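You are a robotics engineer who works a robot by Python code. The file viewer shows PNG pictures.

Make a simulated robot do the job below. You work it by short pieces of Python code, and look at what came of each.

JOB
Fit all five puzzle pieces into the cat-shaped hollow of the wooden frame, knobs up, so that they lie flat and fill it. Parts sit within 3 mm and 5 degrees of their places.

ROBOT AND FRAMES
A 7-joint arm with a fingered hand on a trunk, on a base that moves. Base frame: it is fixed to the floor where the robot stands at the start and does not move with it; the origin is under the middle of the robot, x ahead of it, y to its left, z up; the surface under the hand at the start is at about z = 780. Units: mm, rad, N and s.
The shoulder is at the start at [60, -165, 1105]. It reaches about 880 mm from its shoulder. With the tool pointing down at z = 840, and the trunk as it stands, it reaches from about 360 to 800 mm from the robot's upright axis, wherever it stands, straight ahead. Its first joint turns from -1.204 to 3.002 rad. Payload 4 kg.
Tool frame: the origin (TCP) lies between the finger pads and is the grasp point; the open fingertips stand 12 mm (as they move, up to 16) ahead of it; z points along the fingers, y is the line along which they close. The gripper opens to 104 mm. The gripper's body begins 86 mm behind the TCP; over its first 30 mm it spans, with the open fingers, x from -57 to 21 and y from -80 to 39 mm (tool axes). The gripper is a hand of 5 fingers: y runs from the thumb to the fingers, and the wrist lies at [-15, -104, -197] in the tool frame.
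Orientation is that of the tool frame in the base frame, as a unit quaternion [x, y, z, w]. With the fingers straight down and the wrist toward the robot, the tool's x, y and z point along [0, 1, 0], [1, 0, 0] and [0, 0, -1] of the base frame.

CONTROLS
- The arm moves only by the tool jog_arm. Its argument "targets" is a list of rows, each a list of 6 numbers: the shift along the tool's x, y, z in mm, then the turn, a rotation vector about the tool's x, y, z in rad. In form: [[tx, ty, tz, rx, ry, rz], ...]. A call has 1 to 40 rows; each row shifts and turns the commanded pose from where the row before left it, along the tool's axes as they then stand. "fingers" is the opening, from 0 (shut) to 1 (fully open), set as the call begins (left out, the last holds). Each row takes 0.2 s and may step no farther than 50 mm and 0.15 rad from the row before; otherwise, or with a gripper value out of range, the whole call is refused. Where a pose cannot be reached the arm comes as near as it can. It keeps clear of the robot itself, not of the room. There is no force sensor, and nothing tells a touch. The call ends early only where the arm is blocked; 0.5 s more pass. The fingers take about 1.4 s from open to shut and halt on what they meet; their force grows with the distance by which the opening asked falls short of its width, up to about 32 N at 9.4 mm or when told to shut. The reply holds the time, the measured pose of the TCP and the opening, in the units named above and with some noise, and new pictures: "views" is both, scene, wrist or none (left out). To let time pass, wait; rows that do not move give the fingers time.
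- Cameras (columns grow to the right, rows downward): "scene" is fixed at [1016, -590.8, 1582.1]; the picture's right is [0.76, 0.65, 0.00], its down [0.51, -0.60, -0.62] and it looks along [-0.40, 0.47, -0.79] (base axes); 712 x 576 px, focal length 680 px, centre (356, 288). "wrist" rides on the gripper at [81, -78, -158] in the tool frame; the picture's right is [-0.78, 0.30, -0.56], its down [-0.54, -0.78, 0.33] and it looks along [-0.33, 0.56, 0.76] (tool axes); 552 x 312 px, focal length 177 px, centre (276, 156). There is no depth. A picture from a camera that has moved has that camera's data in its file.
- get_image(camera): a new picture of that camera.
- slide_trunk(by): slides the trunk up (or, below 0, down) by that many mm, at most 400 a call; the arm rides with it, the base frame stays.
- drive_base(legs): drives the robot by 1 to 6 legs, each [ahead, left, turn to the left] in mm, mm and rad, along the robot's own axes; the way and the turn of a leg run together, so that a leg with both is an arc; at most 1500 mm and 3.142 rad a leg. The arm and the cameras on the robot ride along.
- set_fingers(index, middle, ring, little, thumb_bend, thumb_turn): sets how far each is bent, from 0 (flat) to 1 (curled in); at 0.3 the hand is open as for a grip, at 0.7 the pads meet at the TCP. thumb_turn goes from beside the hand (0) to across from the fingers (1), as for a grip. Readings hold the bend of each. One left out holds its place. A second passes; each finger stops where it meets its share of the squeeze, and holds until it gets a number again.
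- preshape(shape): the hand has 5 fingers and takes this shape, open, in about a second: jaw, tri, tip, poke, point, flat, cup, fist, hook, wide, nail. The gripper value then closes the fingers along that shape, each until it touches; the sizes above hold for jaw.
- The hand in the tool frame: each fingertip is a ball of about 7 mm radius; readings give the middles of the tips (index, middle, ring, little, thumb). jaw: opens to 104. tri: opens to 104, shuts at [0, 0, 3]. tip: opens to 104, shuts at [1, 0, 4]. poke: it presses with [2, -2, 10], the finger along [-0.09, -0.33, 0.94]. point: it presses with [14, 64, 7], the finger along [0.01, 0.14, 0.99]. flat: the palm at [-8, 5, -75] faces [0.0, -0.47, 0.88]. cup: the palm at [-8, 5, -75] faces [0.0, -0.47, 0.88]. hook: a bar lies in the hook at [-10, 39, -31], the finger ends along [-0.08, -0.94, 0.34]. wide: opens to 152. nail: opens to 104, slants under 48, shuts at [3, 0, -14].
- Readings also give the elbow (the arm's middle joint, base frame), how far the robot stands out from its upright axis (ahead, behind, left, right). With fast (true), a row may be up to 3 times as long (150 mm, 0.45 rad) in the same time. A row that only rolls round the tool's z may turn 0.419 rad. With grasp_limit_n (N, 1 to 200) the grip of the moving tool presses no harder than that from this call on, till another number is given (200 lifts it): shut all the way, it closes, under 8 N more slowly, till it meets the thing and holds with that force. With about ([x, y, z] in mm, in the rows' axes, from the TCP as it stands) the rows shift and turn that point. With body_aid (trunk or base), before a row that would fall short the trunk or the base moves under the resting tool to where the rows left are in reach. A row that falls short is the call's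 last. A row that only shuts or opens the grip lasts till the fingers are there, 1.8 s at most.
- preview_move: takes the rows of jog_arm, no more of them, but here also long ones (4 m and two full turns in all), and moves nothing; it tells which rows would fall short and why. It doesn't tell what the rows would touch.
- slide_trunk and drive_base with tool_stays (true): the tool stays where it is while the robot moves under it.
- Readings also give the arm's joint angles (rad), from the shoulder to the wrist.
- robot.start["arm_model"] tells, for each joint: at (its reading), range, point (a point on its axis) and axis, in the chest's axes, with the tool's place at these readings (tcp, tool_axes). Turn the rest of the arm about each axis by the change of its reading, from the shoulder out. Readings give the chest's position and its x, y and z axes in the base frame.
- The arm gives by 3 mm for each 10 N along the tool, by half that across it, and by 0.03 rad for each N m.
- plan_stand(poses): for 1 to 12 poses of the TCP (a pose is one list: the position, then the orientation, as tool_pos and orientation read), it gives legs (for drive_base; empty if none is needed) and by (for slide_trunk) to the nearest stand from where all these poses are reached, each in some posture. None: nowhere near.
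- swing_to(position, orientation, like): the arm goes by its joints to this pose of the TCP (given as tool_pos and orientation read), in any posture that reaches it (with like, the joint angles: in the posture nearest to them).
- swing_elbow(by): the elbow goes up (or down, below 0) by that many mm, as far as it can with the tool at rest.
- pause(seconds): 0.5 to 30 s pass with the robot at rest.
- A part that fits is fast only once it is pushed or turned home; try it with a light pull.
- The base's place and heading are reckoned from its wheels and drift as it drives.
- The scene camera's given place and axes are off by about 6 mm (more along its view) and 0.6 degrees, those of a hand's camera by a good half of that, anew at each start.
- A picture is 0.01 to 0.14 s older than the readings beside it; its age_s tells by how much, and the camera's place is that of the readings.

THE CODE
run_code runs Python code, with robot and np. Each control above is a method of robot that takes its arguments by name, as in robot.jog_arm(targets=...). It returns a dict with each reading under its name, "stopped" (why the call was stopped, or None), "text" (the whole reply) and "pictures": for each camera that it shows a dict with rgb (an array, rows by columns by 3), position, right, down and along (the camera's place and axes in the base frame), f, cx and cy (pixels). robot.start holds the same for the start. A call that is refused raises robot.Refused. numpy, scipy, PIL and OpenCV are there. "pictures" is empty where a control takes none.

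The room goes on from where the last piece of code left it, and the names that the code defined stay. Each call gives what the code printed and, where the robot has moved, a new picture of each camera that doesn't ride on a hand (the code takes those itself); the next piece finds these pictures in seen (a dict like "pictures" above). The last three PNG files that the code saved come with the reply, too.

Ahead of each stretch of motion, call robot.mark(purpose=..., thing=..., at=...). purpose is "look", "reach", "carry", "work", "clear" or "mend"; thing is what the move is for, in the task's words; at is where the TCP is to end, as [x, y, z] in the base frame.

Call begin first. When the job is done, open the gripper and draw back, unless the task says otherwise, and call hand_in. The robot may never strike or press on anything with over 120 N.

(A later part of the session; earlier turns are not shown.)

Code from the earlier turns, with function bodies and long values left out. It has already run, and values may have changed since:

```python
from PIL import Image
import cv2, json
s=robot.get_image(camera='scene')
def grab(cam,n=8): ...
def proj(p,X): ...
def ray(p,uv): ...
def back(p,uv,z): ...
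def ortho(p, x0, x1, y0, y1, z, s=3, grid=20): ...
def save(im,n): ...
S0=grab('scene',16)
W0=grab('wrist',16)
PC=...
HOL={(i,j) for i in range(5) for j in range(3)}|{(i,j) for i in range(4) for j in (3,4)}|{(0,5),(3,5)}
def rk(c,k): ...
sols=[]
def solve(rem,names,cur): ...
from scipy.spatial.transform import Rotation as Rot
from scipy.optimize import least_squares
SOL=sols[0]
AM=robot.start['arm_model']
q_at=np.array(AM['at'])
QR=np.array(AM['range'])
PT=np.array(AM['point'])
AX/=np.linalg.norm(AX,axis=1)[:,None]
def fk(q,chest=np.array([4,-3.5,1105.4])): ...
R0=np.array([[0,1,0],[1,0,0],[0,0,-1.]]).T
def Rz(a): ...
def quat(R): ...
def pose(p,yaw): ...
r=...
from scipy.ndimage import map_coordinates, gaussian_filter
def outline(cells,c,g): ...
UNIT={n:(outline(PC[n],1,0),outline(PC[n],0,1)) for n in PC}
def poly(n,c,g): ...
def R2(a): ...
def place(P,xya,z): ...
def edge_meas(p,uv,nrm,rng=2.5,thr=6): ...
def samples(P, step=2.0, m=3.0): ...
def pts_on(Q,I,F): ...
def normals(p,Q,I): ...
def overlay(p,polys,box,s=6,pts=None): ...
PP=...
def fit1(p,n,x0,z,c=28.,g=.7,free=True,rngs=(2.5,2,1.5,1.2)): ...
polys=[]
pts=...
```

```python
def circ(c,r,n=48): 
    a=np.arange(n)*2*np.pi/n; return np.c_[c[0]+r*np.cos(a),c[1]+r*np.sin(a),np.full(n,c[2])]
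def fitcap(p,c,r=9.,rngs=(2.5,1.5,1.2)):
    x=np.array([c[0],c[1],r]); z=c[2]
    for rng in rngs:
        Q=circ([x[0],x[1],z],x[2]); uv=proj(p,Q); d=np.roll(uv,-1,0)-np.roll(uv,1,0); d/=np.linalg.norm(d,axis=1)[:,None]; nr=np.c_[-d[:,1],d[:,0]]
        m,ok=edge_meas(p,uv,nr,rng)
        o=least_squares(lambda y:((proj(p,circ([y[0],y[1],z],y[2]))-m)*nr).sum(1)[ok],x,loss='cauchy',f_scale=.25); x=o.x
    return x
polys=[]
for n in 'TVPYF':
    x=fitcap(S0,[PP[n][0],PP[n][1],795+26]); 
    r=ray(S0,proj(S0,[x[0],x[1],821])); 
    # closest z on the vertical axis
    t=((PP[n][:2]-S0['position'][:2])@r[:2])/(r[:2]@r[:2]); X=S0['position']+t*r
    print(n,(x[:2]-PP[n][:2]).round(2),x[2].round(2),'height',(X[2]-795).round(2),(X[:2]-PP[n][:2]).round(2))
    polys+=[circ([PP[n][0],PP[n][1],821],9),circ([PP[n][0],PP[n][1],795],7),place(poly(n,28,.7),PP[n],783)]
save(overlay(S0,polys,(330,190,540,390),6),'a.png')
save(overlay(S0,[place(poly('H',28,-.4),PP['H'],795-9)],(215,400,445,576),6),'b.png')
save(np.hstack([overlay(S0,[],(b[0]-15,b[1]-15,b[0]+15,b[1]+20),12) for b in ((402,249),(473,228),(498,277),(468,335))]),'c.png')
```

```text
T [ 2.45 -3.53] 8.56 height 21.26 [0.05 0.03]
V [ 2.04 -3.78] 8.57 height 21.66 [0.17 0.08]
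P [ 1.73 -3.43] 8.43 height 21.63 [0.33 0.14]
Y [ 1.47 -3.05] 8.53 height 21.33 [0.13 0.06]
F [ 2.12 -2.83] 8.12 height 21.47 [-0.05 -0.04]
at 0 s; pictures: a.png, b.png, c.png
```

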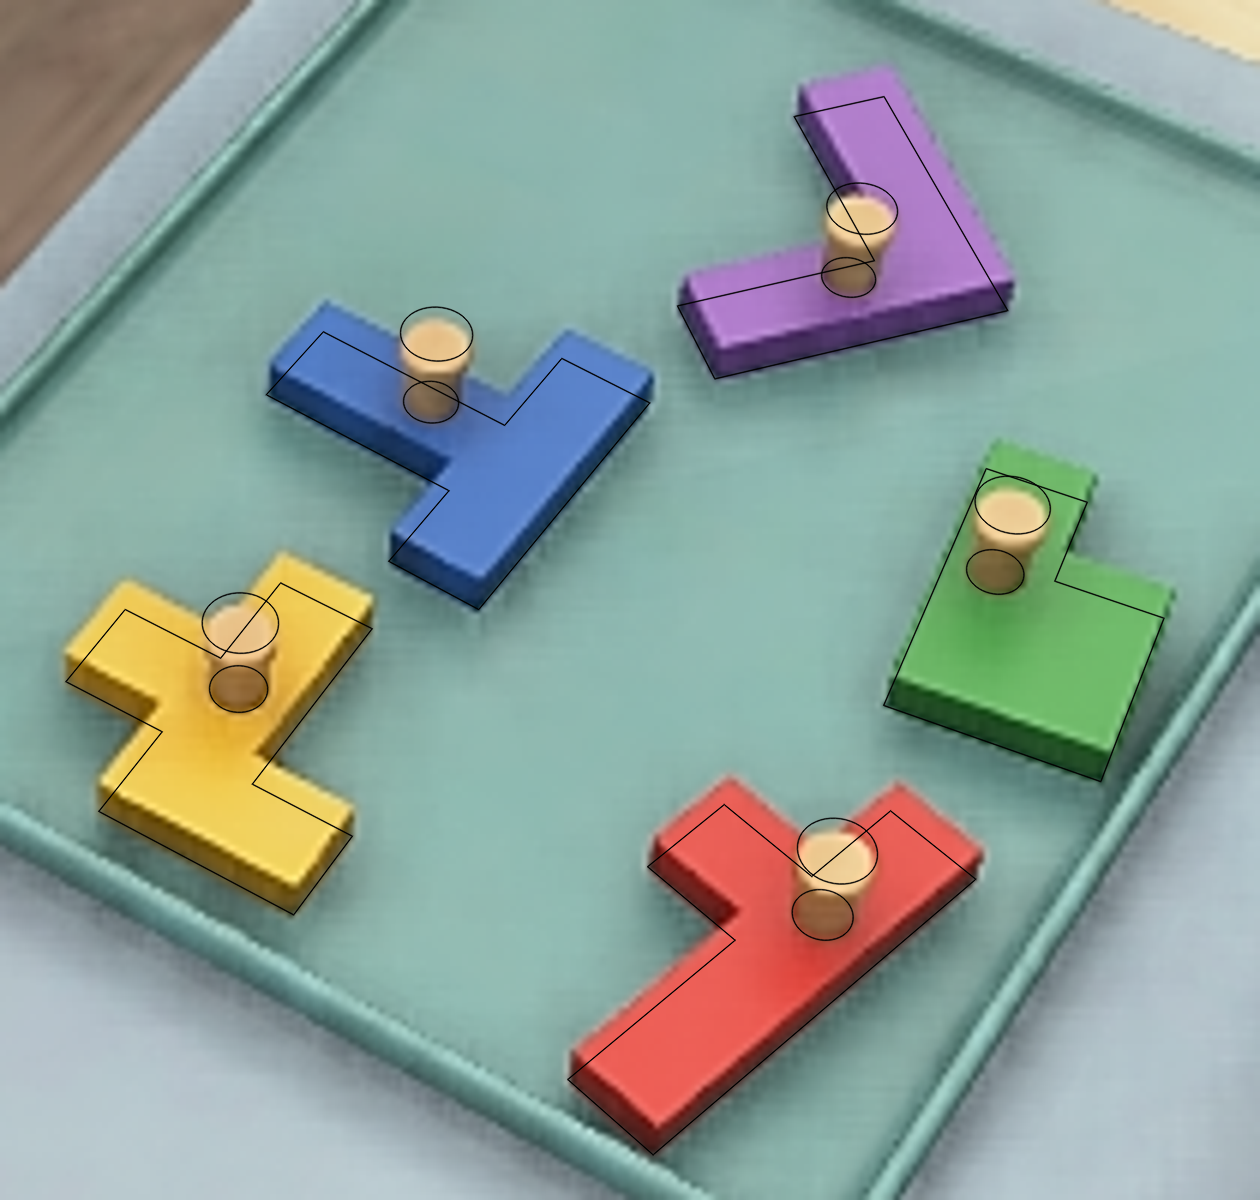

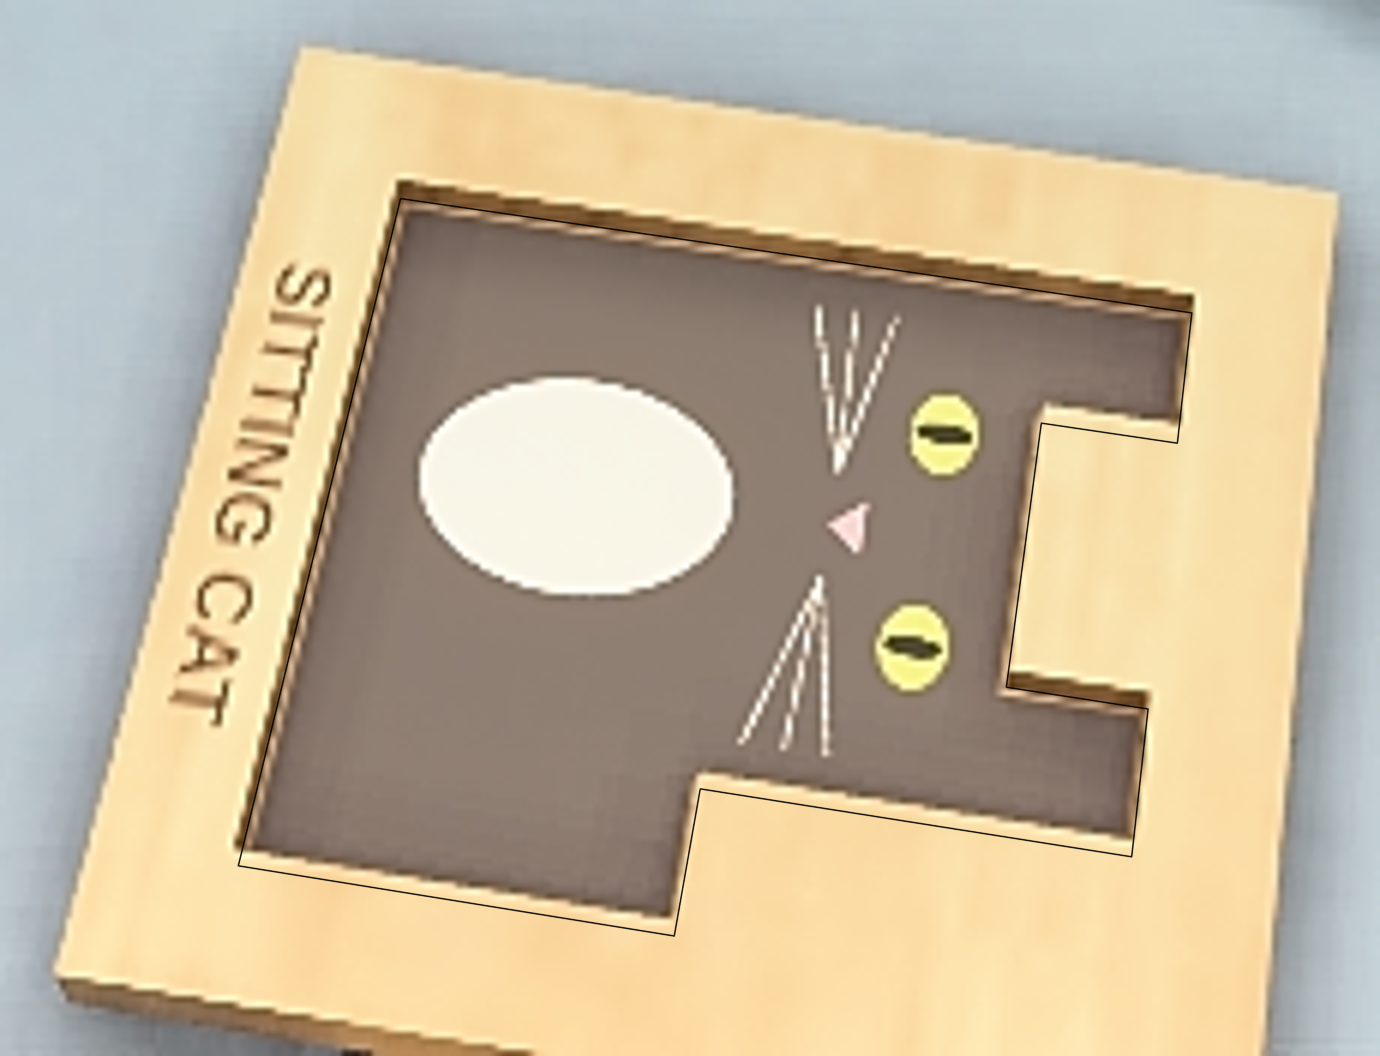

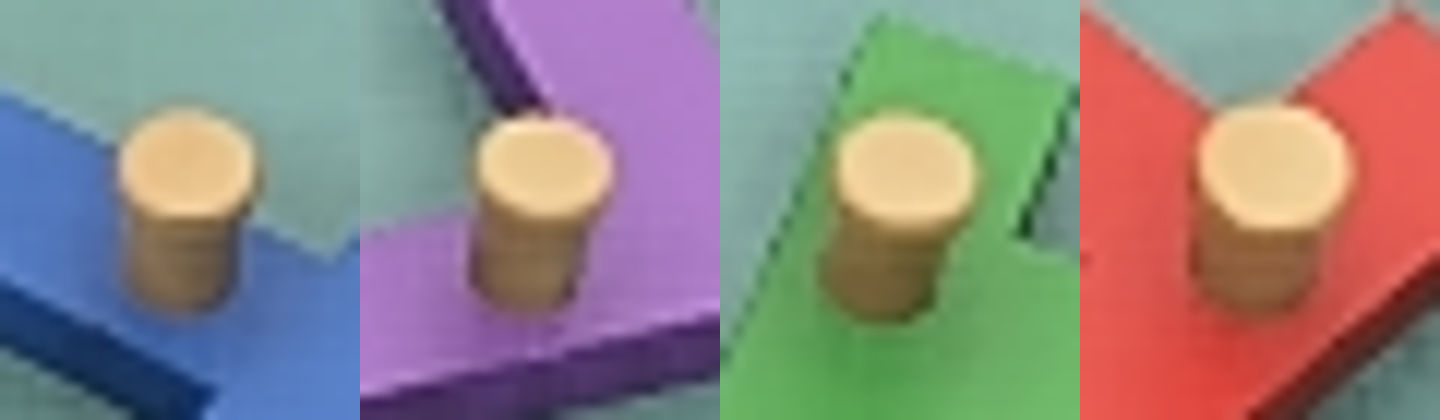

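```python
print('table edge',back(S0,np.array([[412,149],[200,393],[40,572],[545,15]]),780).round(0))
def target(n,H=None,c=28.):
    H=PP['H'] if H is None else H
    k,o,_=SOL[n]; return np.r_[H[:2]+R2(H[2])@(np.array(o)*c),H[2]+90*k]
wrap=lambda a:(a+180)%360-180
DY={n:wrap(target(n)[2]-PP[n][2]) for n in PC}; print(DY,{n:target(n).round(1) for n in PC})
q0=np.array(robot.start['joint angles'])
def ik(p,R,q,chest):
    def res(q):
        pp,RR=fk(q,chest); 
        u=(q-QR.mean(1))/(np.diff(QR,axis=1)[:,0]/2)
        return np.r_[pp-p,200*Rot.from_matrix(RR@R.T).as_rotvec(),0.5*u**4]
    o=least_squares(res,np.clip(q,QR[:,0]+1e-3,QR[:,1]-1e-3),bounds=(QR[:,0],QR[:,1]),max_nfev=40)
    return o.x,np.linalg.norm(o.fun[:6])
import time; t0=time.time()
for b in ([240,-40,0],[240,-40,-80]):
    ch=np.array([4,-3.5,1105.4])+b
    for nm,p in (('P',PP['P']),('Y',PP['Y']),('T',PP['T']),('tP',target('P')),('tY',target('Y')),('tF',target('F'))):
        out={}
        for sg in (1,-1):
            q=q0
            for yaw in range(0,121*sg,30*sg):
                q,e=ik(np.r_[p[:2],830],Rz(yaw)@R0,q,ch); out[yaw]=(round(e,0),round(float(np.minimum(q-QR[:,0],QR[:,1]-q)[[0,1,2,4,5,6]].min()),2),round(q[3],1))
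        print(b,nm,[(k,)+tuple(map(float,v)) for k,v in sorted(out.items())])
print(time.time()-t0)
save(overlay(W0,[],(0,130,400,312),3),'a.png')
```

```text
table edge [[ 477.  193.  780.]
 [ 564. -383.  780.]
 [ 600. -654.  780.]
 [ 426.  736.  780.]]
{'T': np.float64(-63.77349943851135), 'V': np.float64(-115.60655085906012), 'P': np.float64(-164.21921505760702), 'Y': np.float64(128.7862618512279), 'F': np.float64(23.9184529649678)} {'T': array([ 787.3, -378.8,  211.7]), 'V': array([ 754.4, -432. ,  121.7]), 'P': array([ 748.8, -369.6,  121.7]), 'Y': array([ 781.7, -316.4,   31.7]), 'F': array([ 834.9, -349.3,  -58.3])}
[240, -40, 0] P [(-120, 0.0, 0.16, 1.0), (-90, 0.0, 0.26, 1.2), (-60, 0.0, 0.38, 1.5), (-30, 0.0, 0.51, 1.7), (0, 0.0, 0.57, 1.9), (30, 0.0, 0.57, 1.9), (60, 0.0, 0.18, 1.8), (90, 18.0, 0.0, 1.6), (120, 43.0, 0.0, 1.3)]
[240, -40, 0] Y [(-120, 0.0, 0.22, 1.1), (-90, 0.0, 0.32, 1.4), (-60, 0.0, 0.42, 1.7), (-30, 0.0, 0.55, 1.9), (0, 0.0, 0.53, 1.9), (30, 0.0, 0.53, 1.9), (60, 19.0, 0.0, 1.8), (90, 79.0, 0.0, 1.9), (120, 78.0, 0.0, 1.1)]
[240, -40, 0] T [(-120, 0.0, 0.36, 1.7), (-90, 0.0, 0.38, 1.9), (-60, 0.0, 0.42, 2.1), (-30, 0.0, 0.39, 2.2), (0, 0.0, 0.43, 2.4), (30, 0.0, 0.4, 2.4), (60, 0.0, 0.34, 2.3), (90, 19.0, 0.0, 2.2), (120, 72.0, 0.0, 2.2)]
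[240, -40, 0] tP [(-120, 0.0, 0.24, 1.6), (-90, 0.0, 0.3, 1.8), (-60, 0.0, 0.44, 2.0), (-30, 0.0, 0.49, 2.0), (0, 0.0, 0.61, 2.0), (30, 21.0, 0.0, 1.9), (60, 95.0, 0.0, 2.0), (90, 162.0, 0.0, 1.9), (120, 103.0, 0.0, 0.1)]
[240, -40, 0] tY [(-120, 0.0, 0.25, 1.4), (-90, 0.0, 0.32, 1.7), (-60, 0.0, 0.44, 1.9), (-30, 0.0, 0.51, 2.0), (0, 0.0, 0.65, 1.9), (30, 6.0, 0.0, 1.8), (60, 77.0, 0.0, 1.9), (90, 143.0, 0.0, 1.9), (120, 91.0, 0.0, 0.0)]
[240, -40, 0] tF [(-120, 0.0, 0.25, 1.1), (-90, 0.0, 0.36, 1.4), (-60, 0.0, 0.53, 1.6), (-30, 0.0, 0.49, 1.7), (0, 0.0, 0.48, 1.7), (30, 25.0, 0.0, 1.7), (60, 94.0, 0.0, 1.8), (90, 53.0, 0.0, 0.0), (120, 77.0, 0.0, 0.0)]
[240, -40, -80] P [(-120, 0.0, 0.11, 1.0), (-90, 0.0, 0.23, 1.3), (-60, 0.0, 0.37, 1.5), (-30, 0.0, 0.48, 1.8), (0, 0.0, 0.57, 1.9), (30, 0.0, 0.67, 1.9), (60, 0.0, 0.08, 1.8), (90, 71.0, 0.0, 1.9), (120, 38.0, 0.0, 1.3)]
[240, -40, -80] Y [(-120, 0.0, 0.17, 1.2), (-90, 0.0, 0.29, 1.4), (-60, 0.0, 0.4, 1.7), (-30, 0.0, 0.52, 1.9), (0, 0.0, 0.68, 2.0), (30, 0.0, 0.59, 1.9), (60, 26.0, 0.0, 1.9), (90, 94.0, 0.0, 2.0), (120, 78.0, 0.0, 1.1)]
[240, -40, -80] T [(-120, 0.0, 0.33, 1.7), (-90, 0.0, 0.37, 1.9), (-60, 0.0, 0.44, 2.1), (-30, 0.0, 0.4, 2.3), (0, 0.0, 0.3, 2.4), (30, 0.0, 0.71, 2.4), (60, 0.0, 0.42, 2.3), (90, 38.0, 0.0, 2.3), (120, 47.0, 0.0, 2.0)]
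[240, -40, -80] tP [(-120, 0.0, 0.17, 1.6), (-90, 0.0, 0.23, 1.8), (-60, 0.0, 0.42, 2.0), (-30, 0.0, 0.62, 2.1), (0, 0.0, 0.51, 2.0), (30, 28.0, 0.0, 2.0), (60, 108.0, 0.0, 2.1), (90, 183.0, 0.0, 2.1), (120, 121.0, 0.0, 0.3)]
[240, -40, -80] tY [(-120, 0.0, 0.19, 1.5), (-90, 0.0, 0.27, 1.7), (-60, 0.0, 0.37, 1.9), (-30, 0.0, 0.56, 2.0), (0, 0.0, 0.62, 2.0), (30, 12.0, 0.0, 1.9), (60, 90.0, 0.0, 2.0), (90, 162.0, 0.0, 2.1), (120, 105.0, 0.0, 0.3)]
[240, -40, -80] tF [(-120, 0.0, 0.18, 1.2), (-90, 0.0, 0.3, 1.5), (-60, 0.0, 0.44, 1.7), (-30, 0.0, 0.67, 1.8), (0, 0.0, 0.46, 1.7), (30, 31.0, 0.0, 1.7), (60, 106.0, 0.0, 1.9), (90, 175.0, 0.0, 1.9), (120, 84.0, 0.0, 0.0)]
11.395938396453857
at 0 s; pictures: a.png
```

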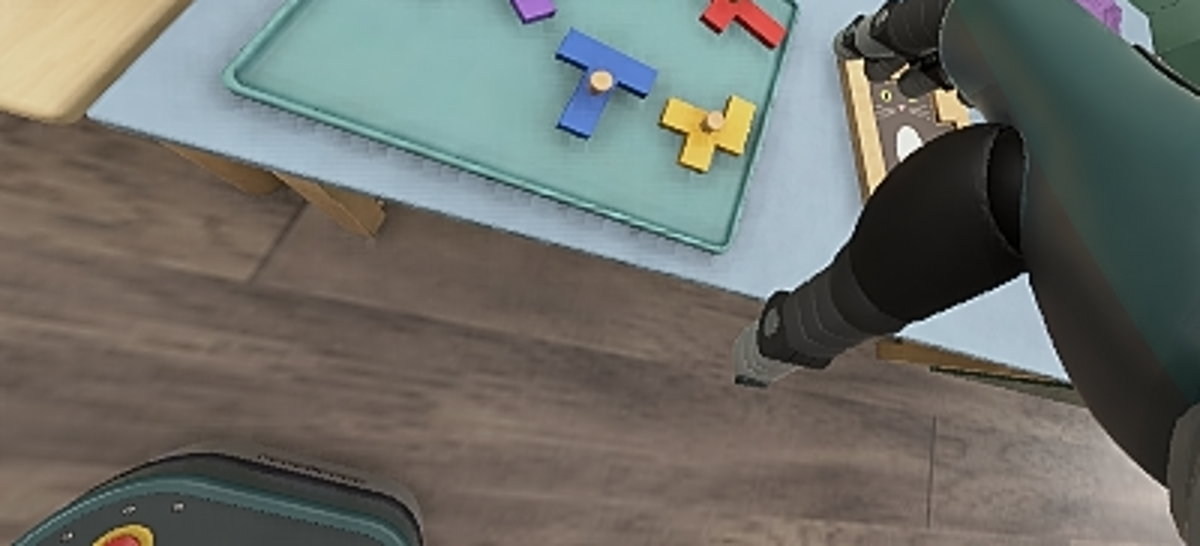

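```python
print('leg',back(W0,np.array([[125,209],[128,202],[293,247],[295,251]]),0).round(0))
def rod(a,t):
    K=np.array([[0,-a[2],a[1]],[a[2],0,-a[0]],[-a[1],a[0],0]]); return np.eye(3)+np.sin(t)*K+(1-np.cos(t))*K@K
TCP0=np.array(AM['tcp']); RT0=np.array(AM['tool_axes']).T
def fk(q,chest=np.array([4,-3.5,1105.4])):
    p=TCP0; R=RT0
    for i in range(6,-1,-1):
        r=rod(AX[i],q[i]-q_at[i]); p=PT[i]+r@(p-PT[i]); R=r@R
    return p+chest,R
for b in ([230,-40,0],[260,-40,0],[260,-100,0],[260,-100,50]):
    ch=np.array([4,-3.5,1105.4])+b
    print(b)
    for nm,p,ys in (('P',PP['P'],(40,55,70)),('tP',target('P'),(-60,-95,-110,-125)),('Y',PP['Y'],(-60,-100,-110,-120)),('tY',target('Y'),(10,20,30))):
        q=q0
        for yaw in ys:
            q,e=ik(np.r_[p[:2],820],Rz(yaw)@R0,q,ch); print('  ',nm,yaw,round(e,1),q.round(2))
print(QR.T)
```

```text
leg [[  498.   138.     0.]
 [  534.   149.     0.]
 [  699. -1010.     0.]
 [  678. -1039.     0.]]
[230, -40, 0]
   P 40 0.0 [ 1.45  0.53 -1.68  1.81 -2.16  0.92 -2.36]
   P 55 0.0 [ 1.66  0.5  -1.95  1.74 -1.82  0.61 -2.71]
   P 70 18.0 [ 1.81  0.43 -2.17  1.73 -1.57  0.4  -3.  ]
   tP -60 0.0 [ 1.41  1.12 -1.65  1.92 -2.33  1.6  -1.22]
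   tP -95 0.0 [ 1.73  0.89 -2.07  1.71 -1.92  1.7  -0.65]
   tP -110 0.0 [ 1.76  0.82 -2.12  1.59 -1.74  1.74 -0.48]
   tP -125 0.0 [ 1.76  0.77 -2.14  1.47 -1.58  1.76 -0.32]
   Y -60 0.1 [ 1.48  0.35 -1.72  1.61 -2.13  1.83 -0.85]
   Y -100 0.0 [ 1.69  0.13 -2.06  1.26 -1.5   1.77 -0.34]
   Y -110 0.0 [ 1.72  0.08 -2.14  1.17 -1.35  1.76 -0.25]
   Y -120 0.0 [ 1.7   0.07 -2.15  1.08 -1.26  1.79 -0.16]
   tY 10 0.0 [ 0.93  1.2  -1.06  1.87 -2.12  0.96 -2.6 ]
   tY 20 0.0 [ 1.48  1.24 -1.73  1.82 -1.87  0.72 -2.79]
   tY 30 7.3 [ 2.05  1.11 -2.47  1.79 -1.57  0.43 -3.  ]
[260, -40, 0]
   P 40 0.0 [ 1.51  0.55 -1.77  1.92 -2.21  0.91 -2.23]
   P 55 0.0 [ 1.66  0.53 -1.95  1.85 -1.94  0.64 -2.57]
   P 70 8.2 [ 1.81  0.46 -2.16  1.8  -1.57  0.41 -3.  ]
   tP -60 0.0 [ 1.47  1.18 -1.74  2.03 -2.32  1.6  -1.16]
   tP -95 0.0 [ 1.75  0.95 -2.08  1.83 -1.93  1.72 -0.6 ]
   tP -110 0.0 [ 1.78  0.89 -2.13  1.72 -1.75  1.75 -0.41]
   tP -125 0.0 [ 1.78  0.84 -2.15  1.6  -1.59  1.77 -0.25]
   Y -60 0.0 [ 1.63  0.35 -1.91  1.73 -1.98  1.75 -0.7 ]
   Y -100 0.0 [ 1.77  0.14 -2.15  1.4  -1.41  1.7  -0.24]
   Y -110 0.0 [ 1.76  0.12 -2.15  1.32 -1.32  1.73 -0.15]
   Y -120 0.0 [ 1.74  0.11 -2.15  1.24 -1.23  1.76 -0.05]
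   tY 10 0.0 [ 1.19  1.31 -1.42  1.97 -2.12  0.87 -2.48]
   tY 20 0.0 [ 1.45  1.32 -1.71  1.92 -1.93  0.73 -2.74]
   tY 30 2.8 [ 2.14  1.17 -2.57  1.88 -1.6   0.43 -3.  ]
[260, -100, 0]
   P 40 0.0 [ 1.52  0.37 -1.79  1.82 -2.22  0.94 -2.14]
   P 55 0.0 [ 1.63  0.37 -1.92  1.77 -1.98  0.68 -2.47]
   P 70 0.7 [ 1.71  0.35 -2.01  1.69 -1.57  0.52 -3.  ]
   tP -60 0.0 [ 1.36  1.04 -1.61  2.06 -2.33  1.75 -1.07]
   tP -95 0.0 [ 1.77  0.81 -2.11  1.84 -1.83  1.74 -0.45]
   tP -110 0.0 [ 1.8   0.74 -2.16  1.73 -1.64  1.74 -0.28]
   tP -125 0.0 [ 1.79  0.71 -2.17  1.62 -1.49  1.76 -0.12]
   Y -60 0.0 [ 1.53  0.2  -1.78  1.6  -2.02  1.85 -0.7 ]
   Y -100 0.0 [ 1.71 -0.   -2.08  1.26 -1.4   1.77 -0.23]
   Y -110 0.0 [ 1.72 -0.03 -2.13  1.17 -1.27  1.77 -0.14]
   Y -120 0.0 [ 1.7  -0.04 -2.13  1.09 -1.19  1.8  -0.04]
   tY 10 0.0 [ 1.16  1.19 -1.38  2.04 -2.25  0.99 -2.31]
   tY 20 0.0 [ 1.44  1.21 -1.7   2.   -2.09  0.8  -2.5 ]
   tY 30 0.0 [ 1.61  1.21 -1.9   1.95 -1.88  0.67 -2.79]
[260, -100, 50]
   P 40 0.0 [ 1.4   0.36 -1.79  1.77 -2.33  0.9  -2.13]
   P 55 0.0 [ 1.54  0.35 -1.95  1.71 -2.1   0.63 -2.43]
   P 70 0.0 [ 1.65  0.3  -2.1   1.63 -1.63  0.42 -2.98]
   tP -60 0.0 [ 1.27  1.01 -1.65  2.01 -2.42  1.67 -1.02]
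   tP -95 0.0 [ 1.58  0.81 -2.01  1.79 -1.95  1.73 -0.44]
   tP -110 0.0 [ 1.65  0.73 -2.11  1.68 -1.73  1.7  -0.26]
   tP -125 0.0 [ 1.65  0.7  -2.12  1.57 -1.57  1.72 -0.11]
   Y -60 0.0 [ 1.36  0.2  -1.72  1.55 -2.2   1.87 -0.74]
   Y -100 0.0 [ 1.56  0.01 -2.01  1.2  -1.55  1.78 -0.22]
   Y -110 0.0 [ 1.59 -0.04 -2.1   1.11 -1.38  1.75 -0.13]
   Y -120 0.0 [ 1.58 -0.05 -2.09  1.03 -1.3   1.78 -0.04]
   tY 10 0.0 [ 1.11  1.16 -1.46  1.98 -2.37  0.89 -2.25]
   tY 20 0.0 [ 1.32  1.18 -1.71  1.94 -2.22  0.71 -2.44]
   tY 30 0.0 [ 1.48  1.17 -1.89  1.89 -2.    0.58 -2.73]
[[-1.15192 -0.40143 -2.56563  0.03491 -2.86234 -2.00713 -3.00197]
 [ 2.96706  2.56563  2.56563  2.51327  2.86234  2.00713  3.00197]]
at 0 s; pictures: none, as the robot has not moved
```

```python
robot.mark(purpose='reach',thing='yellow puzzle piece',at=[649,-131,808])
r=robot.drive_base(legs=[[250,-100,0]]); print(r['text'])
r=robot.preshape(shape='tri'); print(r['text'])
S1=grab('scene',8); W1=grab('wrist',8)
save(overlay(W1,[place(poly(n,28,.7),PP[n],795) for n in PP],(0,0,552,312),2),'a.png')
```

```text
clock: 2.5
tool_pos: [758.9, -203.3, 1110.0]
orientation: [0.707, 0.707, -0.001, -0.002]
gripper_width: 103.7
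shape: jaw
bend: [0.3, 0.3, 0.3, 0.3, 0.3, 0.97]
fingertips: [[6.1, 57.9, 2.5], [-11.1, 59.1, 3.2], [-27.9, 58.7, -0.5], [-43.0, 57.6, -18.5], [0.3, -58.5, 1.7]]
joint angles: [1.634, 0.707, -0.977, 1.951, -1.92, 1.89, -2.086]
elbow: [573.4, -475.2, 1130.9]
trunk travel left (down, up): [-600.0, 310.0]
robot x, y, heading: [247.1, -95.8, -0.003]
stands out: [588.0, 240.0, 240.0, 453.0]
chest position: [250.3, -101.3, 1104.8]
chest axes: [[1.0, -0.0027, -0.0028], [0.0027, 1.0, 0.0025], [0.0028, -0.0025, 1.0]]
clock: 3.4
tool_pos: [758.7, -203.3, 1110.4]
orientation: [0.708, 0.706, 0.0, -0.001]
gripper_width: 102.1
shape: tri
bend: [0.31, 0.3, 0.94, 0.93, 0.3, 0.97]
fingertips: [[7.4, 58.2, 2.7], [-9.1, 58.4, 4.1], [-25.4, -8.0, -52.4], [-37.0, -8.9, -57.0], [-0.4, -59.8, 2.0]]
joint angles: [1.635, 0.707, -0.977, 1.953, -1.92, 1.892, -2.084]
elbow: [573.4, -475.2, 1130.9]
trunk travel left (down, up): [-600.0, 310.0]
robot x, y, heading: [247.5, -96.0, -0.003]
stands out: [588.0, 240.0, 240.0, 453.0]
chest position: [250.4, -101.4, 1104.8]
chest axes: [[1.0, -0.0028, -0.0026], [0.0028, 1.0, 0.0024], [0.0025, -0.0024, 1.0]]
at 3 s; pictures: scene, a.png
```

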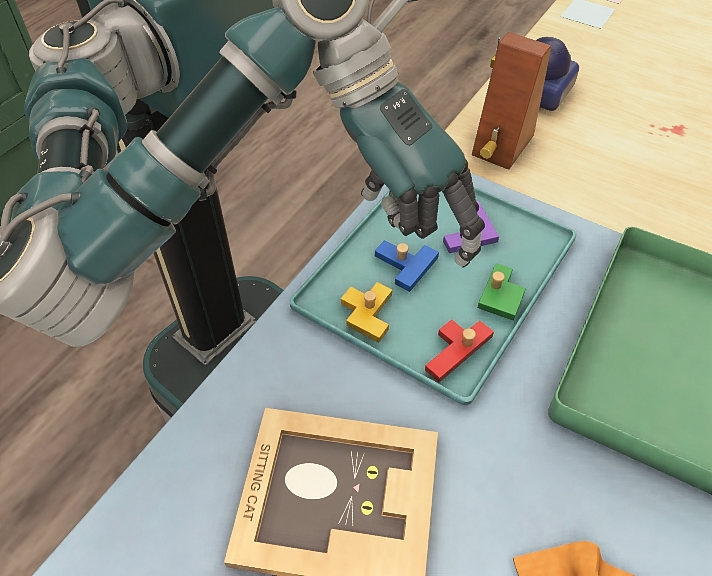

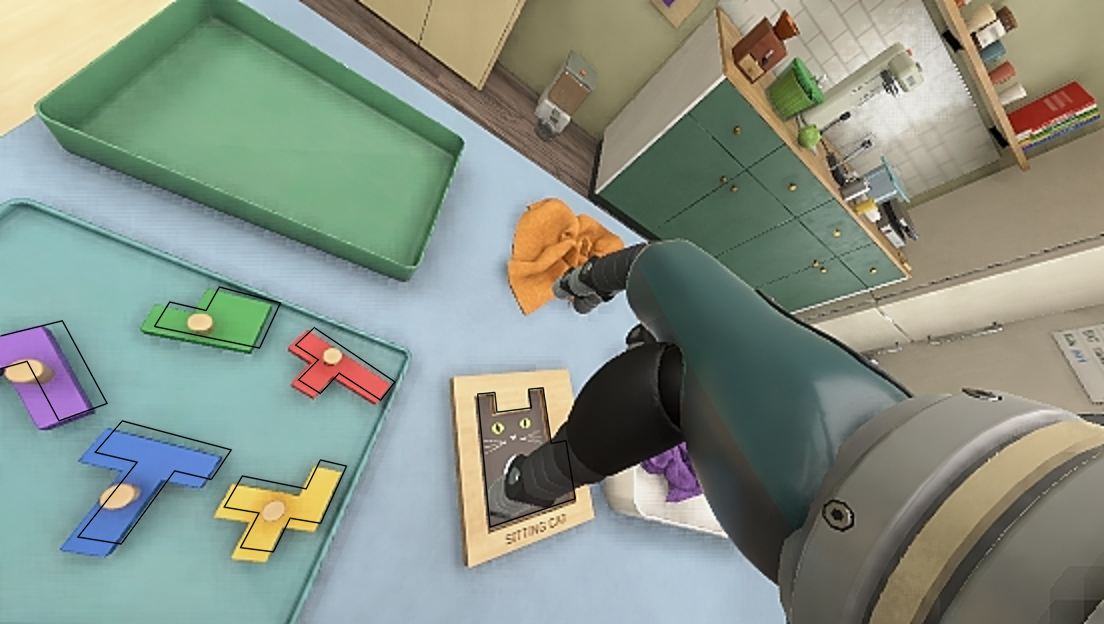

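```python
ps=[robot.get_image(camera='wrist')['pictures']['wrist'] for i in range(5)]
print([ (p['position'].round(2).tolist(),p['along'].round(4).tolist()) for p in ps])
TH=12.; KH=21.6; KR=8.45
def camR(p): 
    M=np.c_[p['right'],p['down'],p['along']]; U,_,Vt=np.linalg.svd(M); return U@Vt
def adj(p,d,df=0.):
    # d: shift (cam axes, mm), rot (cam axes, rad)
    if 'R' not in p: p['R']=camR(p)
    R=p['R']; R2_=R@Rot.from_rotvec(d[3:6]).as_matrix()
    return dict(position=p['position']+R@d[:3],right=R2_[:,0],down=R2_[:,1],along=R2_[:,2],f=p['f']*(1+df),cx=p['cx'],cy=p['cy'],rgb=p['rgb'],spl=prep(p))
def prep(p):
    if 'spl' not in p:
        from scipy.ndimage import spline_filter
        p['spl']=[spline_filter(gaussian_filter(p['rgb'][...,k].astype(float),0.5),3) for k in range(3)]
    return p['spl']
def col(p,uv):
    return np.stack([map_coordinates(prep(p)[k],[uv[...,1]-.5,uv[...,0]-.5],order=3,prefilter=False,mode='nearest') for k in range(3)],-1)
def ispiece(n,c):
    c=np.clip(c,0,255); hsv=cv2.cvtColor((c.reshape(-1,1,3)/255).astype(np.float32),cv2.COLOR_RGB2HSV).reshape(c.shape)
    h,s,v=hsv[...,0],hsv[...,1],hsv[...,2]
    h0,dh,s0={'T':(220,16,.42),'V':(280,22,.28),'P':(118,20,.35),'Y':(2,14,.42),'F':(46,7,.5),'H':(38,12,.2),'K':(33,12,.2)}[n]
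    return (np.abs(wrap(h-h0))<dh)&(s>s0)&(v>(.55 if n in 'HK' else .12))
def ishand(c):
    mx=c.max(-1); mn=c.min(-1); return ((mx-mn)<16)&(mx<135)
def model(n,c,g,step=1.5):
    # local sample points (z=0 top face), tangents, outward normals, kind
    P=poly(n,c,g); I,F=samples(poly(n,28,.7),step,2.5)
    X=pts_on(P,I,F); T=P[(I+1)%len(P)]-P[I]; T/=np.linalg.norm(T,axis=1)[:,None]
    N=np.c_[T[:,1],-T[:,0]]*(1 if n!='H' else -1); z=np.zeros((len(X),1))
    X=np.c_[X,z];T=np.c_[T,z];N=np.c_[N,z]; K=np.zeros(len(X),int)
    if n!='H':
        a=np.arange(32)*2*np.pi/32; Cn=np.c_[np.cos(a),np.sin(a),0*a]
        X=np.r_[X,X-[0,0,TH],Cn*KR+[0,0,KH]]; T=np.r_[T,T,np.c_[-np.sin(a),np.cos(a),0*a]]; N=np.r_[N,N,Cn]; K=np.r_[K,K+1,np.full(32,2)]
    return X,T,N,K
def inpoly(P,X):
    c=np.zeros(X.shape[:-1],bool)
    for k in range(len(P)):
        a,b=P[k-1],P[k]
        if abs(a[1]-b[1])>1e-9: c^=((a[1]>X[...,1])!=(b[1]>X[...,1]))&(X[...,0]<(b[0]-a[0])*(X[...,1]-a[1])/(b[1]-a[1])+a[0])
    return c
def measure(p,n,t,R,rng,c=28.,g=.7,kinds=(0,1,2),mask=None):
    X,T,N,K=model(n,c,g); Xw=X@R.T+t
    uv=proj(p,Xw); tt=proj(p,Xw+T@R.T*.5)-uv; tt/=np.linalg.norm(tt,axis=1)[:,None]; nr=np.c_[-tt[:,1],tt[:,0]]
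    nr*=np.sign(((proj(p,Xw+N@R.T*.5)-uv)*nr).sum(1))[:,None]
    m,ok=edge_meas(p,uv,nr,rng)
    ok&=((Xw-p['position'])@p['along']>20)&np.isin(K,kinds)
    V=(R.T@(p['position']-t))-X; V/=np.linalg.norm(V,axis=1)[:,None]
    # width of the side face in px
    sw=((proj(p,(X-[0,0,1]*np.where(K==1,-TH,TH if n!='H' else 10)[:,None])@R.T+t)-uv)*nr).sum(1)
    front=(V*N).sum(1)>0
    ok&=~((K==1)&(~front|(np.abs(sw)<2.5)))
    ok&=~((K==0)&front&(np.abs(sw)<2.0)&(np.abs(sw)>.4))
    if n!='H':
        ss=np.arange(1.5,45,1.); Y=X[:,None]+V[:,None]*ss[None,:,None]
        ok&=~((K<2)&((np.hypot(Y[...,0],Y[...,1])<KR+2)&(Y[...,2]>0)&(Y[...,2]<KH+1)).any(1))
        ok&=~((K==1)&(inpoly(poly(n,c,g),Y)&(Y[...,2]<0)).any(1))
    ci=col(p,m-1.5*nr); co=col(p,m+1.8*nr)
    ok&=np.where(K==2,ispiece('K',ci),ispiece(n,ci))&~(ishand(co)&(n!='H'))
    if mask is not None: ok&=~mask[np.clip(m[:,1].astype(int),0,mask.shape[0]-1),np.clip(m[:,0].astype(int),0,mask.shape[1]-1)]
    return np.where(ok)[0],m[ok],nr[ok]
def coarse(p,n,t,R,span=14,c=28.,g=.7):
    P=poly(n,c,g); X,T,N,K=model(n,c,g,3.); s=K==0; X=X[s];N=N[s]
    best=None
    for dx in np.arange(-span,span+.1,1.):
        d=np.array([[dx,dy,0] for dy in np.arange(-span,span+.1,1.)])
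        ci=col(p,proj(p,((X-2*N)@R.T+t)[None]+d[:,None])); co=col(p,proj(p,((X+2*N)@R.T+t)[None]+d[:,None]))
        a=ispiece(n,ci)*ci.max(-1); b=ispiece(n,co)*co.max(-1)
        sc=(a-b).mean(1); k=sc.argmax()
        if best is None or sc[k]>best[0]: best=(sc[k],d[k])
    return best
for nm,p in (('W0',W0),('W1',W1)):
    for n in PP: print(nm,n,coarse(p,n,np.r_[PP[n][:2],795],Rz(PP[n][2]),18))
```

```text
[([679.9, -122.0, 1270.3], [0.5527, -0.3349, -0.7632]), ([679.9, -122.0, 1270.3], [0.5527, -0.3349, -0.7632]), ([679.9, -122.0, 1270.3], [0.5527, -0.3349, -0.7632]), ([679.9, -122.0, 1270.3], [0.5527, -0.3349, -0.7632]), ([679.9, -122.0, 1270.3], [0.5527, -0.3349, -0.7632])]
W0 T (np.float64(154.37525517922904), array([-3.,  5.,  0.]))
W0 V (np.float64(156.69529817849684), array([-4.,  7.,  0.]))
W0 P (np.float64(131.77602966298343), array([2., 7., 0.]))
W0 Y (np.float64(140.14486047904475), array([2., 4., 0.]))
W0 F (np.float64(152.50539818661966), array([-4.,  5.,  0.]))
W0 H (np.float64(50.90056593977585), array([ 0., -2.,  0.]))
W1 T (np.float64(173.95414173776408), array([-9.,  2.,  0.]))
W1 V (np.float64(109.65380085737274), array([-9.,  5.,  0.]))
W1 P (np.float64(179.66711674536006), array([-7.,  5.,  0.]))
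W1 Y (np.float64(200.85695964555066), array([-7.,  4.,  0.]))
W1 F (np.float64(208.30663229934407), array([-8.,  2.,  0.]))
W1 H (np.float64(141.43097501205295), array([-5.,  0.,  0.]))
at 3 s; pictures: none, as the robot has not moved
```

```python
class BA:
    def __init__(s):
        s.v={}; s.pr={}; s.views=[]
    def add(s,k,x0,sig,mu=None): 
        s.v[k]=np.array(x0,float); s.pr[k]=(np.array(x0 if mu is None else mu,float),np.ones(len(x0))*np.array(sig,float))
    def cam(s,w,v=None):
        v=s.v if v is None else v; p=w['p']
        if w['kind']=='scene': return adj(p,v['sc'],v['df'][0])
        q=adj(p,v['wc']+v[w['id']],v['df'][1])
        if w.get('pre'):
            R=Rz(v['odo'][2]); q['position']=R@q['position']+np.r_[v['odo'][:2],0]
            for k in('right','down','along'): q[k]=R@q[k]
        return q
    def obj(s,k,v=None):
        v=s.v if v is None else v; x=v[k]
        if len(x)==6: return x[:3],Rot.from_rotvec(np.radians([x[4],x[5],0])).as_matrix()@Rz(x[3])
        z=v['zH'][0] if k[0]=='H' else (v['zin'][0] if k.endswith('in') else v['zt'][0])
        return np.r_[x[:2],z],Rz(x[2])
    def g(s,n,v=None): v=s.v if v is None else v; return v['g'][1 if n=='H' else 0]
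    def view(s,id,p,kind,objs,pre=False,sig=(.4,.002)):
        s.views=[w for w in s.views if w['id']!=id]
        w=dict(id=id,p=p,kind=kind,objs=list(objs),pre=pre,obs={}); s.views.append(w)
        if kind=='wrist': s.add(id,np.zeros(6),[sig[0]]*3+[sig[1]]*3)
        return w
    def meas(s,w,rng,span=0,keys=None):
        q=s.cam(w)
        for k in (keys or w['objs']):
            t,R=s.obj(k); n=k[0]
            if span:
                sc,d=coarse(q,n,t,R,span); t=t+d
            w['obs'][k]=measure(q,n,t,R,rng,s.v['c'][0],s.g(n),kinds=(0,) if span else (0,1,2),mask=w.get('mask'))
    def resv(s,w,v,M):
        q=s.cam(w,v); out={}
        for k,(i,m,nr) in w['obs'].items():
            t,R=s.obj(k,v); X=M(k[0])[i]
            out[k]=((proj(q,X@R.T+t)-m)*nr).sum(1)
        return out
    def solve(s,free=None,views=None,sig=.6,fs=.5):
        free=list(s.v) if free is None else free; views=s.views if views is None else views
        L=np.cumsum([0]+[len(s.v[k]) for k in free])
        def un(x):
            v=dict(s.v); v.update({k:x[L[i]:L[i+1]] for i,k in enumerate(free)}); return v
        def res(x):
            v=un(x); M=lambda n:(lambda B:B[0]+(v['c'][0]-28)*B[1]+s.g(n,v)*B[2])(LIN[n])
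            r=np.concatenate([a for w in views for a in s.resv(w,v,M).values()])
            r=np.sign(r)*fs*np.sqrt(np.log1p((r/fs)**2))/sig
            return np.r_[r,np.concatenate([(v[k]-s.pr[k][0])/s.pr[k][1] for k in free])]
        x0=np.concatenate([s.v[k] for k in free]); sc=np.concatenate([np.minimum(s.pr[k][1],1) for k in free])
        o=least_squares(lambda y:res(x0+y*sc),0*x0,diff_step=None,max_nfev=25); s.v=un(x0+o.x*sc)
        C=np.linalg.inv(o.jac.T@o.jac); sd=np.sqrt(np.diag(C))*sc; s.sd={k:sd[L[i]:L[i+1]] for i,k in enumerate(free)}
    def report(s,keys=None,views=None):
        for k in keys or s.sd: print(k,s.v[k].round(4 if k in('df',) else 3),'+-',s.sd.get(k,0*s.v[k]).round(3))
        M=lambda n:model(n,s.v['c'][0],s.g(n))[0]
        for w in (s.views if views is None else views): print(w['id'],{k:(len(r),round(float(np.median(np.abs(r))),2) if len(r) else None) for k,r in s.resv(w,s.v,M).items()})
    def draw(s,w,box=None,sc=2,extra=(),pts=True):
        q=s.cam(w); P=list(extra)
        for k in w['objs']:
            t,R=s.obj(k); n=k[0]; Q=poly(n,s.v['c'][0],s.g(n)); P.append(np.c_[Q,0*Q[:,0]]@R.T+t)
            if n!='H': P.append(circ([0,0,KH],KR)@R.T+t)
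        P=[Q for Q in P if ((Q-q['position'])@q['along']>20).all()]
        H_,W_=q['rgb'].shape[:2]
        return overlay(q,P,box or (0,0,W_,H_),sc,[u for o in w['obs'].values() for u in o[1]] if pts else None)
LIN={n:(model(n,28,0)[0],model(n,29,0)[0]-model(n,28,0)[0],model(n,28,1)[0]-model(n,28,0)[0]) for n in 'TVPYFH'}
np.set_printoptions(suppress=True,linewidth=160)
B=BA()
B.add('sc',np.zeros(6),[6,6,9,.012,.012,.012]); B.add('wc',np.zeros(6),[2.5,2.5,3.5,.006,.006,.006]); B.add('df',[0,0],[.002,.003])
B.add('odo',[0,0,0],[4,4,.4]); B.add('c',[28.],.5); B.add('g',[.7,-.4],.5); B.add('zt',[795.],10); B.add('zH',[795.],10)
for n in PP: B.add(n+'0',PP[n],[50,50,20])
al=[n+'0' for n in PP]
B.view('S0',S0,'scene',al); B.view('W0',W0,'wrist',al[:5],pre=True); B.view('W1',W1,'wrist',al)
t0=time.time()
for w in B.views: B.meas(w,1.5,span=12 if w['kind']=='wrist' else 0)
B.solve(fs=2)
for rng in (1.5,1.2):
    for w in B.views: B.meas(w,rng)
    B.solve()
B.report(); print(time.time()-t0)
save(B.draw(B.views[2],(0,130,310,300),4),'a.png'); save(B.draw(B.views[1],(110,80,290,210),6),'b.png')
```

```text
sc [-1.81  -5.461  4.743  0.004 -0.003 -0.006] +- [3.487 3.245 3.647 0.001 0.003 0.004]
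wc [-0.027 -0.032  3.446 -0.005 -0.003 -0.001] +- [2.351 2.332 2.948 0.003 0.003 0.004]
df [0.0016 0.0043] +- [0.002 0.002]
odo [ 0.225 -0.938 -0.148] +- [1.562 2.127 0.153]
c [27.777] +- [0.107]
g [ 0.606 -0.237] +- [0.038 0.076]
zt [804.102] +- [3.009]
zH [802.662] +- [3.034]
T0 [619.929 -29.666 -84.259] +- [2.896 2.74  0.301]
V0 [ 674.685   74.539 -122.217] +- [3.055 2.857 0.303]
P0 [757.788  17.705 -73.763] +- [2.946 2.771 0.339]
Y0 [784.102 -92.307 -96.626] +- [2.802 2.666 0.292]
F0 [ 641.723 -130.63   -81.857] +- [2.782 2.655 0.299]
H0 [ 703.115 -356.869  -57.86 ] +- [2.834 2.696 0.279]
W0 [-0.054  0.04   0.089 -0.     0.001 -0.   ] +- [0.391 0.396 0.386 0.002 0.002 0.002]
W1 [ 0.053 -0.041 -0.044 -0.    -0.001  0.   ] +- [0.391 0.395 0.385 0.002 0.002 0.002]
S0 {'T0': (312, 0.15), 'V0': (295, 0.19), 'P0': (210, 0.16), 'Y0': (313, 0.13), 'F0': (308, 0.13), 'H0': (326, 0.17)}
W0 {'T0': (167, 0.11), 'V0': (155, 0.11), 'P0': (177, 0.14), 'Y0': (197, 0.1), 'F0': (90, 0.13)}
W1 {'T0': (168, 0.33), 'V0': (117, 0.22), 'P0': (112, 0.2), 'Y0': (130, 0.11), 'F0': (171, 0.12), 'H0': (189, 0.15)}
8.094815492630005
at 3 s; pictures: a.png, b.png
```

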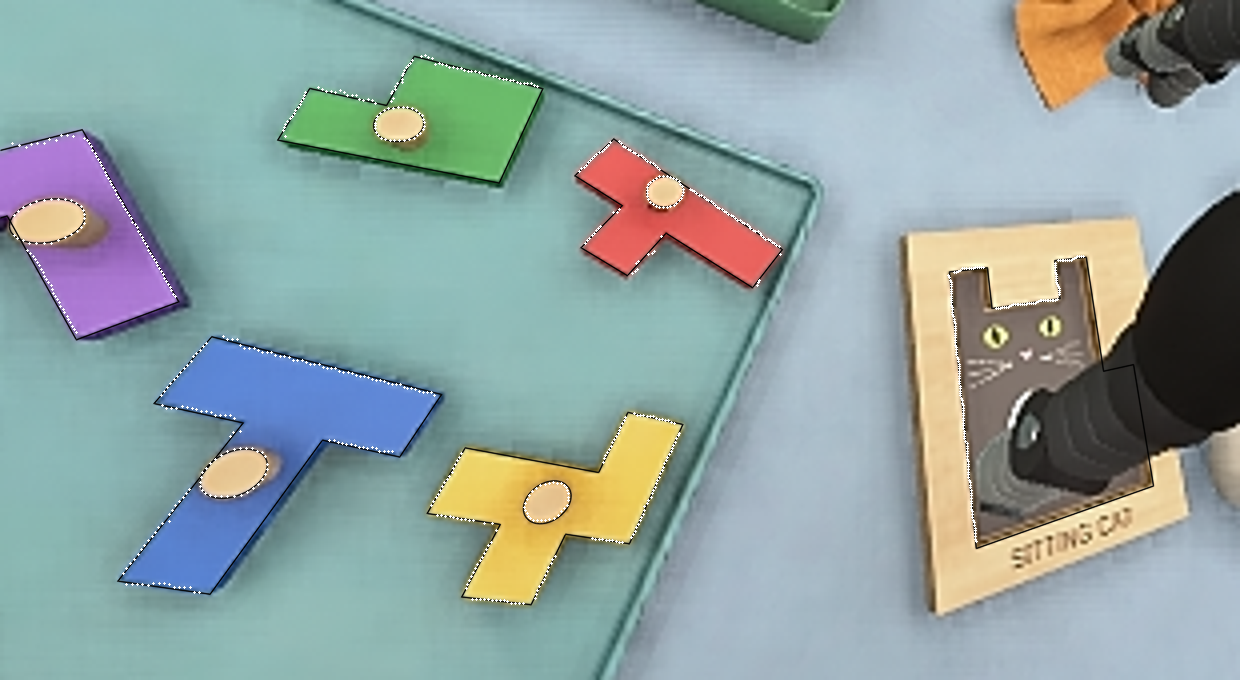

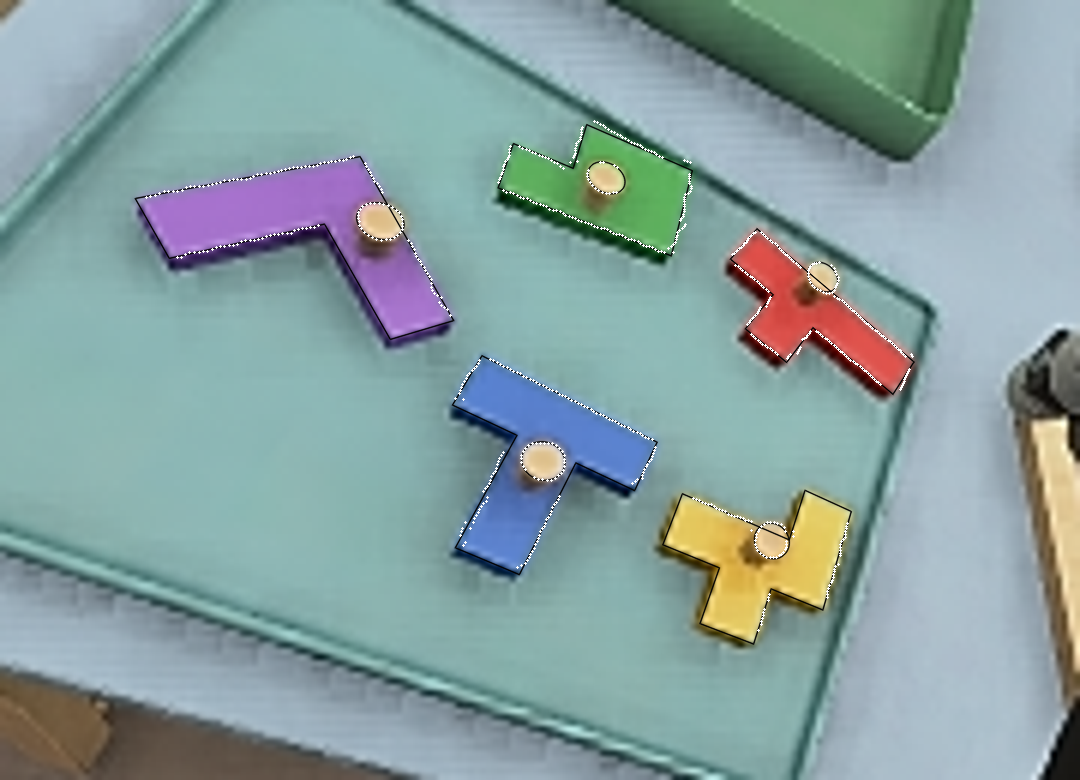

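```python
LAST=r
CMD=[np.array(r['tool_pos'],float),Rot.from_quat(r['orientation']).as_matrix()]
CMD[1]=Rz(0)@R0
def yawof(R): return np.degrees(np.arctan2(R[1,1],R[0,1]))
def rows_from(poses,start=None):
    p,R=start or CMD; rows=[]
    for (p2,R2_) in poses:
        rows.append([float(v) for v in np.r_[R.T@(p2-p),Rot.from_matrix(R.T@R2_).as_rotvec()]]); p,R=p2,R2_
    return rows
def path(way,Rend=None,dyaw=None,vmax=42.,wmax=.135,rot=(0,1),v0=None,v1=None,cut=25.,acc=16.):
    # polyline with rounded corners; the turn is spread over the share rot of the way
    P=[CMD[0]]+[np.array(w,float) for w in way]; pts=[P[0]]
    for i in range(1,len(P)-1):
        a,b=P[i-1]-P[i],P[i+1]-P[i]; la,lb=np.linalg.norm(a),np.linalg.norm(b)
        A=P[i]+a/la*min(cut,la*(.5 if i>1 else .7)); C=P[i]+b/lb*min(cut,lb*(.5 if i<len(P)-2 else .7))
        pts+=[(1-t)**2*A+2*t*(1-t)*P[i]+t*t*C for t in np.linspace(0,1,12)]
    pts=np.array(pts+[P[-1]]); s=np.r_[0,np.cumsum(np.linalg.norm(np.diff(pts,axis=0),axis=1)+1e-9)]
    u=np.linspace(0,1,600); X=np.stack([np.interp(u*s[-1],s,pts[:,k]) for k in range(3)],1)
    Rend=CMD[1] if Rend is None else Rend
    if dyaw is None: dyaw=wrap(yawof(Rend)-yawof(CMD[1]))
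    rest=Rot.from_matrix((Rz(dyaw)@CMD[1]).T@Rend).as_rotvec()
    f=np.clip((u-rot[0])/(rot[1]-rot[0]),0,1); f=.6*f+.4*f*f*(3-2*f)
    ang=np.hypot(np.radians(dyaw),np.linalg.norm(rest)); ds=s[-1]/599
    v0=v0 or min(vmax,12); v1=v1 or min(vmax,10)
    vv=np.minimum(vmax,np.minimum(np.sqrt(v0**2+2*acc*u*s[-1]),np.sqrt(v1**2+2*acc*(1-u)*s[-1])))
    T=np.r_[0,np.cumsum(np.maximum(ds/vv[1:],np.diff(f)*ang/wmax))]; n=max(1,int(np.ceil(T[-1]-1e-6)))
    out=[]
    for t in np.linspace(0,T[-1],n+1)[1:]:
        ff=np.interp(t,T,f); out.append((np.array([np.interp(t,T,X[:,k]) for k in range(3)]),Rz(dyaw*ff)@CMD[1]@Rot.from_rotvec(rest*ff).as_matrix()))
    return out
LOG=[]
def status(r):
    Rm=Rot.from_quat(r['orientation']).as_matrix()
    e=np.array(r['tool_pos'])-CMD[0]; er=np.degrees(Rot.from_matrix(Rm@CMD[1].T).as_rotvec())
    print('t',r['clock'],'stopped',r['stopped'],'pos',r['tool_pos'],'yaw %.2f'%yawof(Rm),'err',e.round(2),er.round(2),'w',r['gripper_width'])
    print('  tips',[r['fingertips'][i] for i in (0,1,4)],'q',r['joint angles'],'chest',r['chest position'])
def run(poses,hold=0,**kw):
    global LAST
    rows=rows_from(poses)+[[0.]*6]*hold
    r=robot.jog_arm(targets=rows,**kw); LAST=r
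    if poses: CMD[0],CMD[1]=poses[-1]
    LOG.append((CMD[0].copy(),CMD[1].copy(),r)); status(r)
    if r['stopped']: print(r['text'])
    return r
def prev(poses): 
    r=robot.preview_move(targets=rows_from(poses)); print(len(poses),r['text']); return r
g=B.v['F0']; tgt=np.r_[g[:2],868]
ps=path([np.r_[g[:2]+[8,-5],920],tgt],Rz(-35)@R0,cut=60)
prev(ps)
```

```text
9 every row is in reach
fingertips at the last pose, as now bent (base frame): [[692.0, -156.0, 865.0], [683.0, -171.0, 864.0], [619.0, -145.0, 921.0], [612.0, -154.0, 925.0], [591.0, -95.0, 867.0]]
at 3 s; pictures: scene
```

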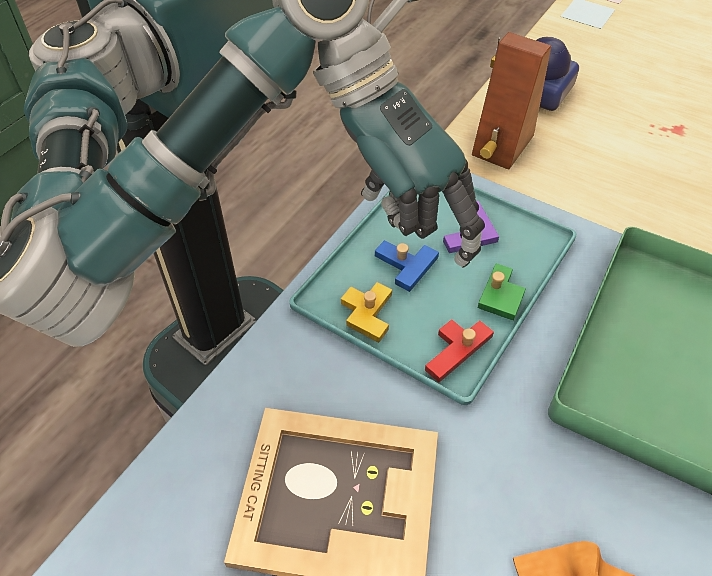

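```python
robot.mark(purpose='reach',thing='yellow puzzle piece',at=[float(g[0]),float(g[1]),818])
r=run(ps,fingers=0.33)
W2=grab('wrist',8); S2=grab('scene',8)
w=B.view('W2',W2,'wrist',al)
save(B.draw(w,None,2),'a.png')
```

```text
t 6.4 stopped None pos [642.2, -129.1, 869.3] yaw -35.33 err [0.48 1.53 1.3 ] [ 0.    0.   -0.33] w 35.4
  tips [[8.8, 25.3, 3.9], [-8.6, 25.0, 3.4], [0.7, -25.0, 3.3]] q [1.817, 0.379, -1.918, 2.311, -1.944, 1.763, -0.607] chest [249.2, -99.8, 1102.8]
at 6 s; pictures: scene, a.png
```

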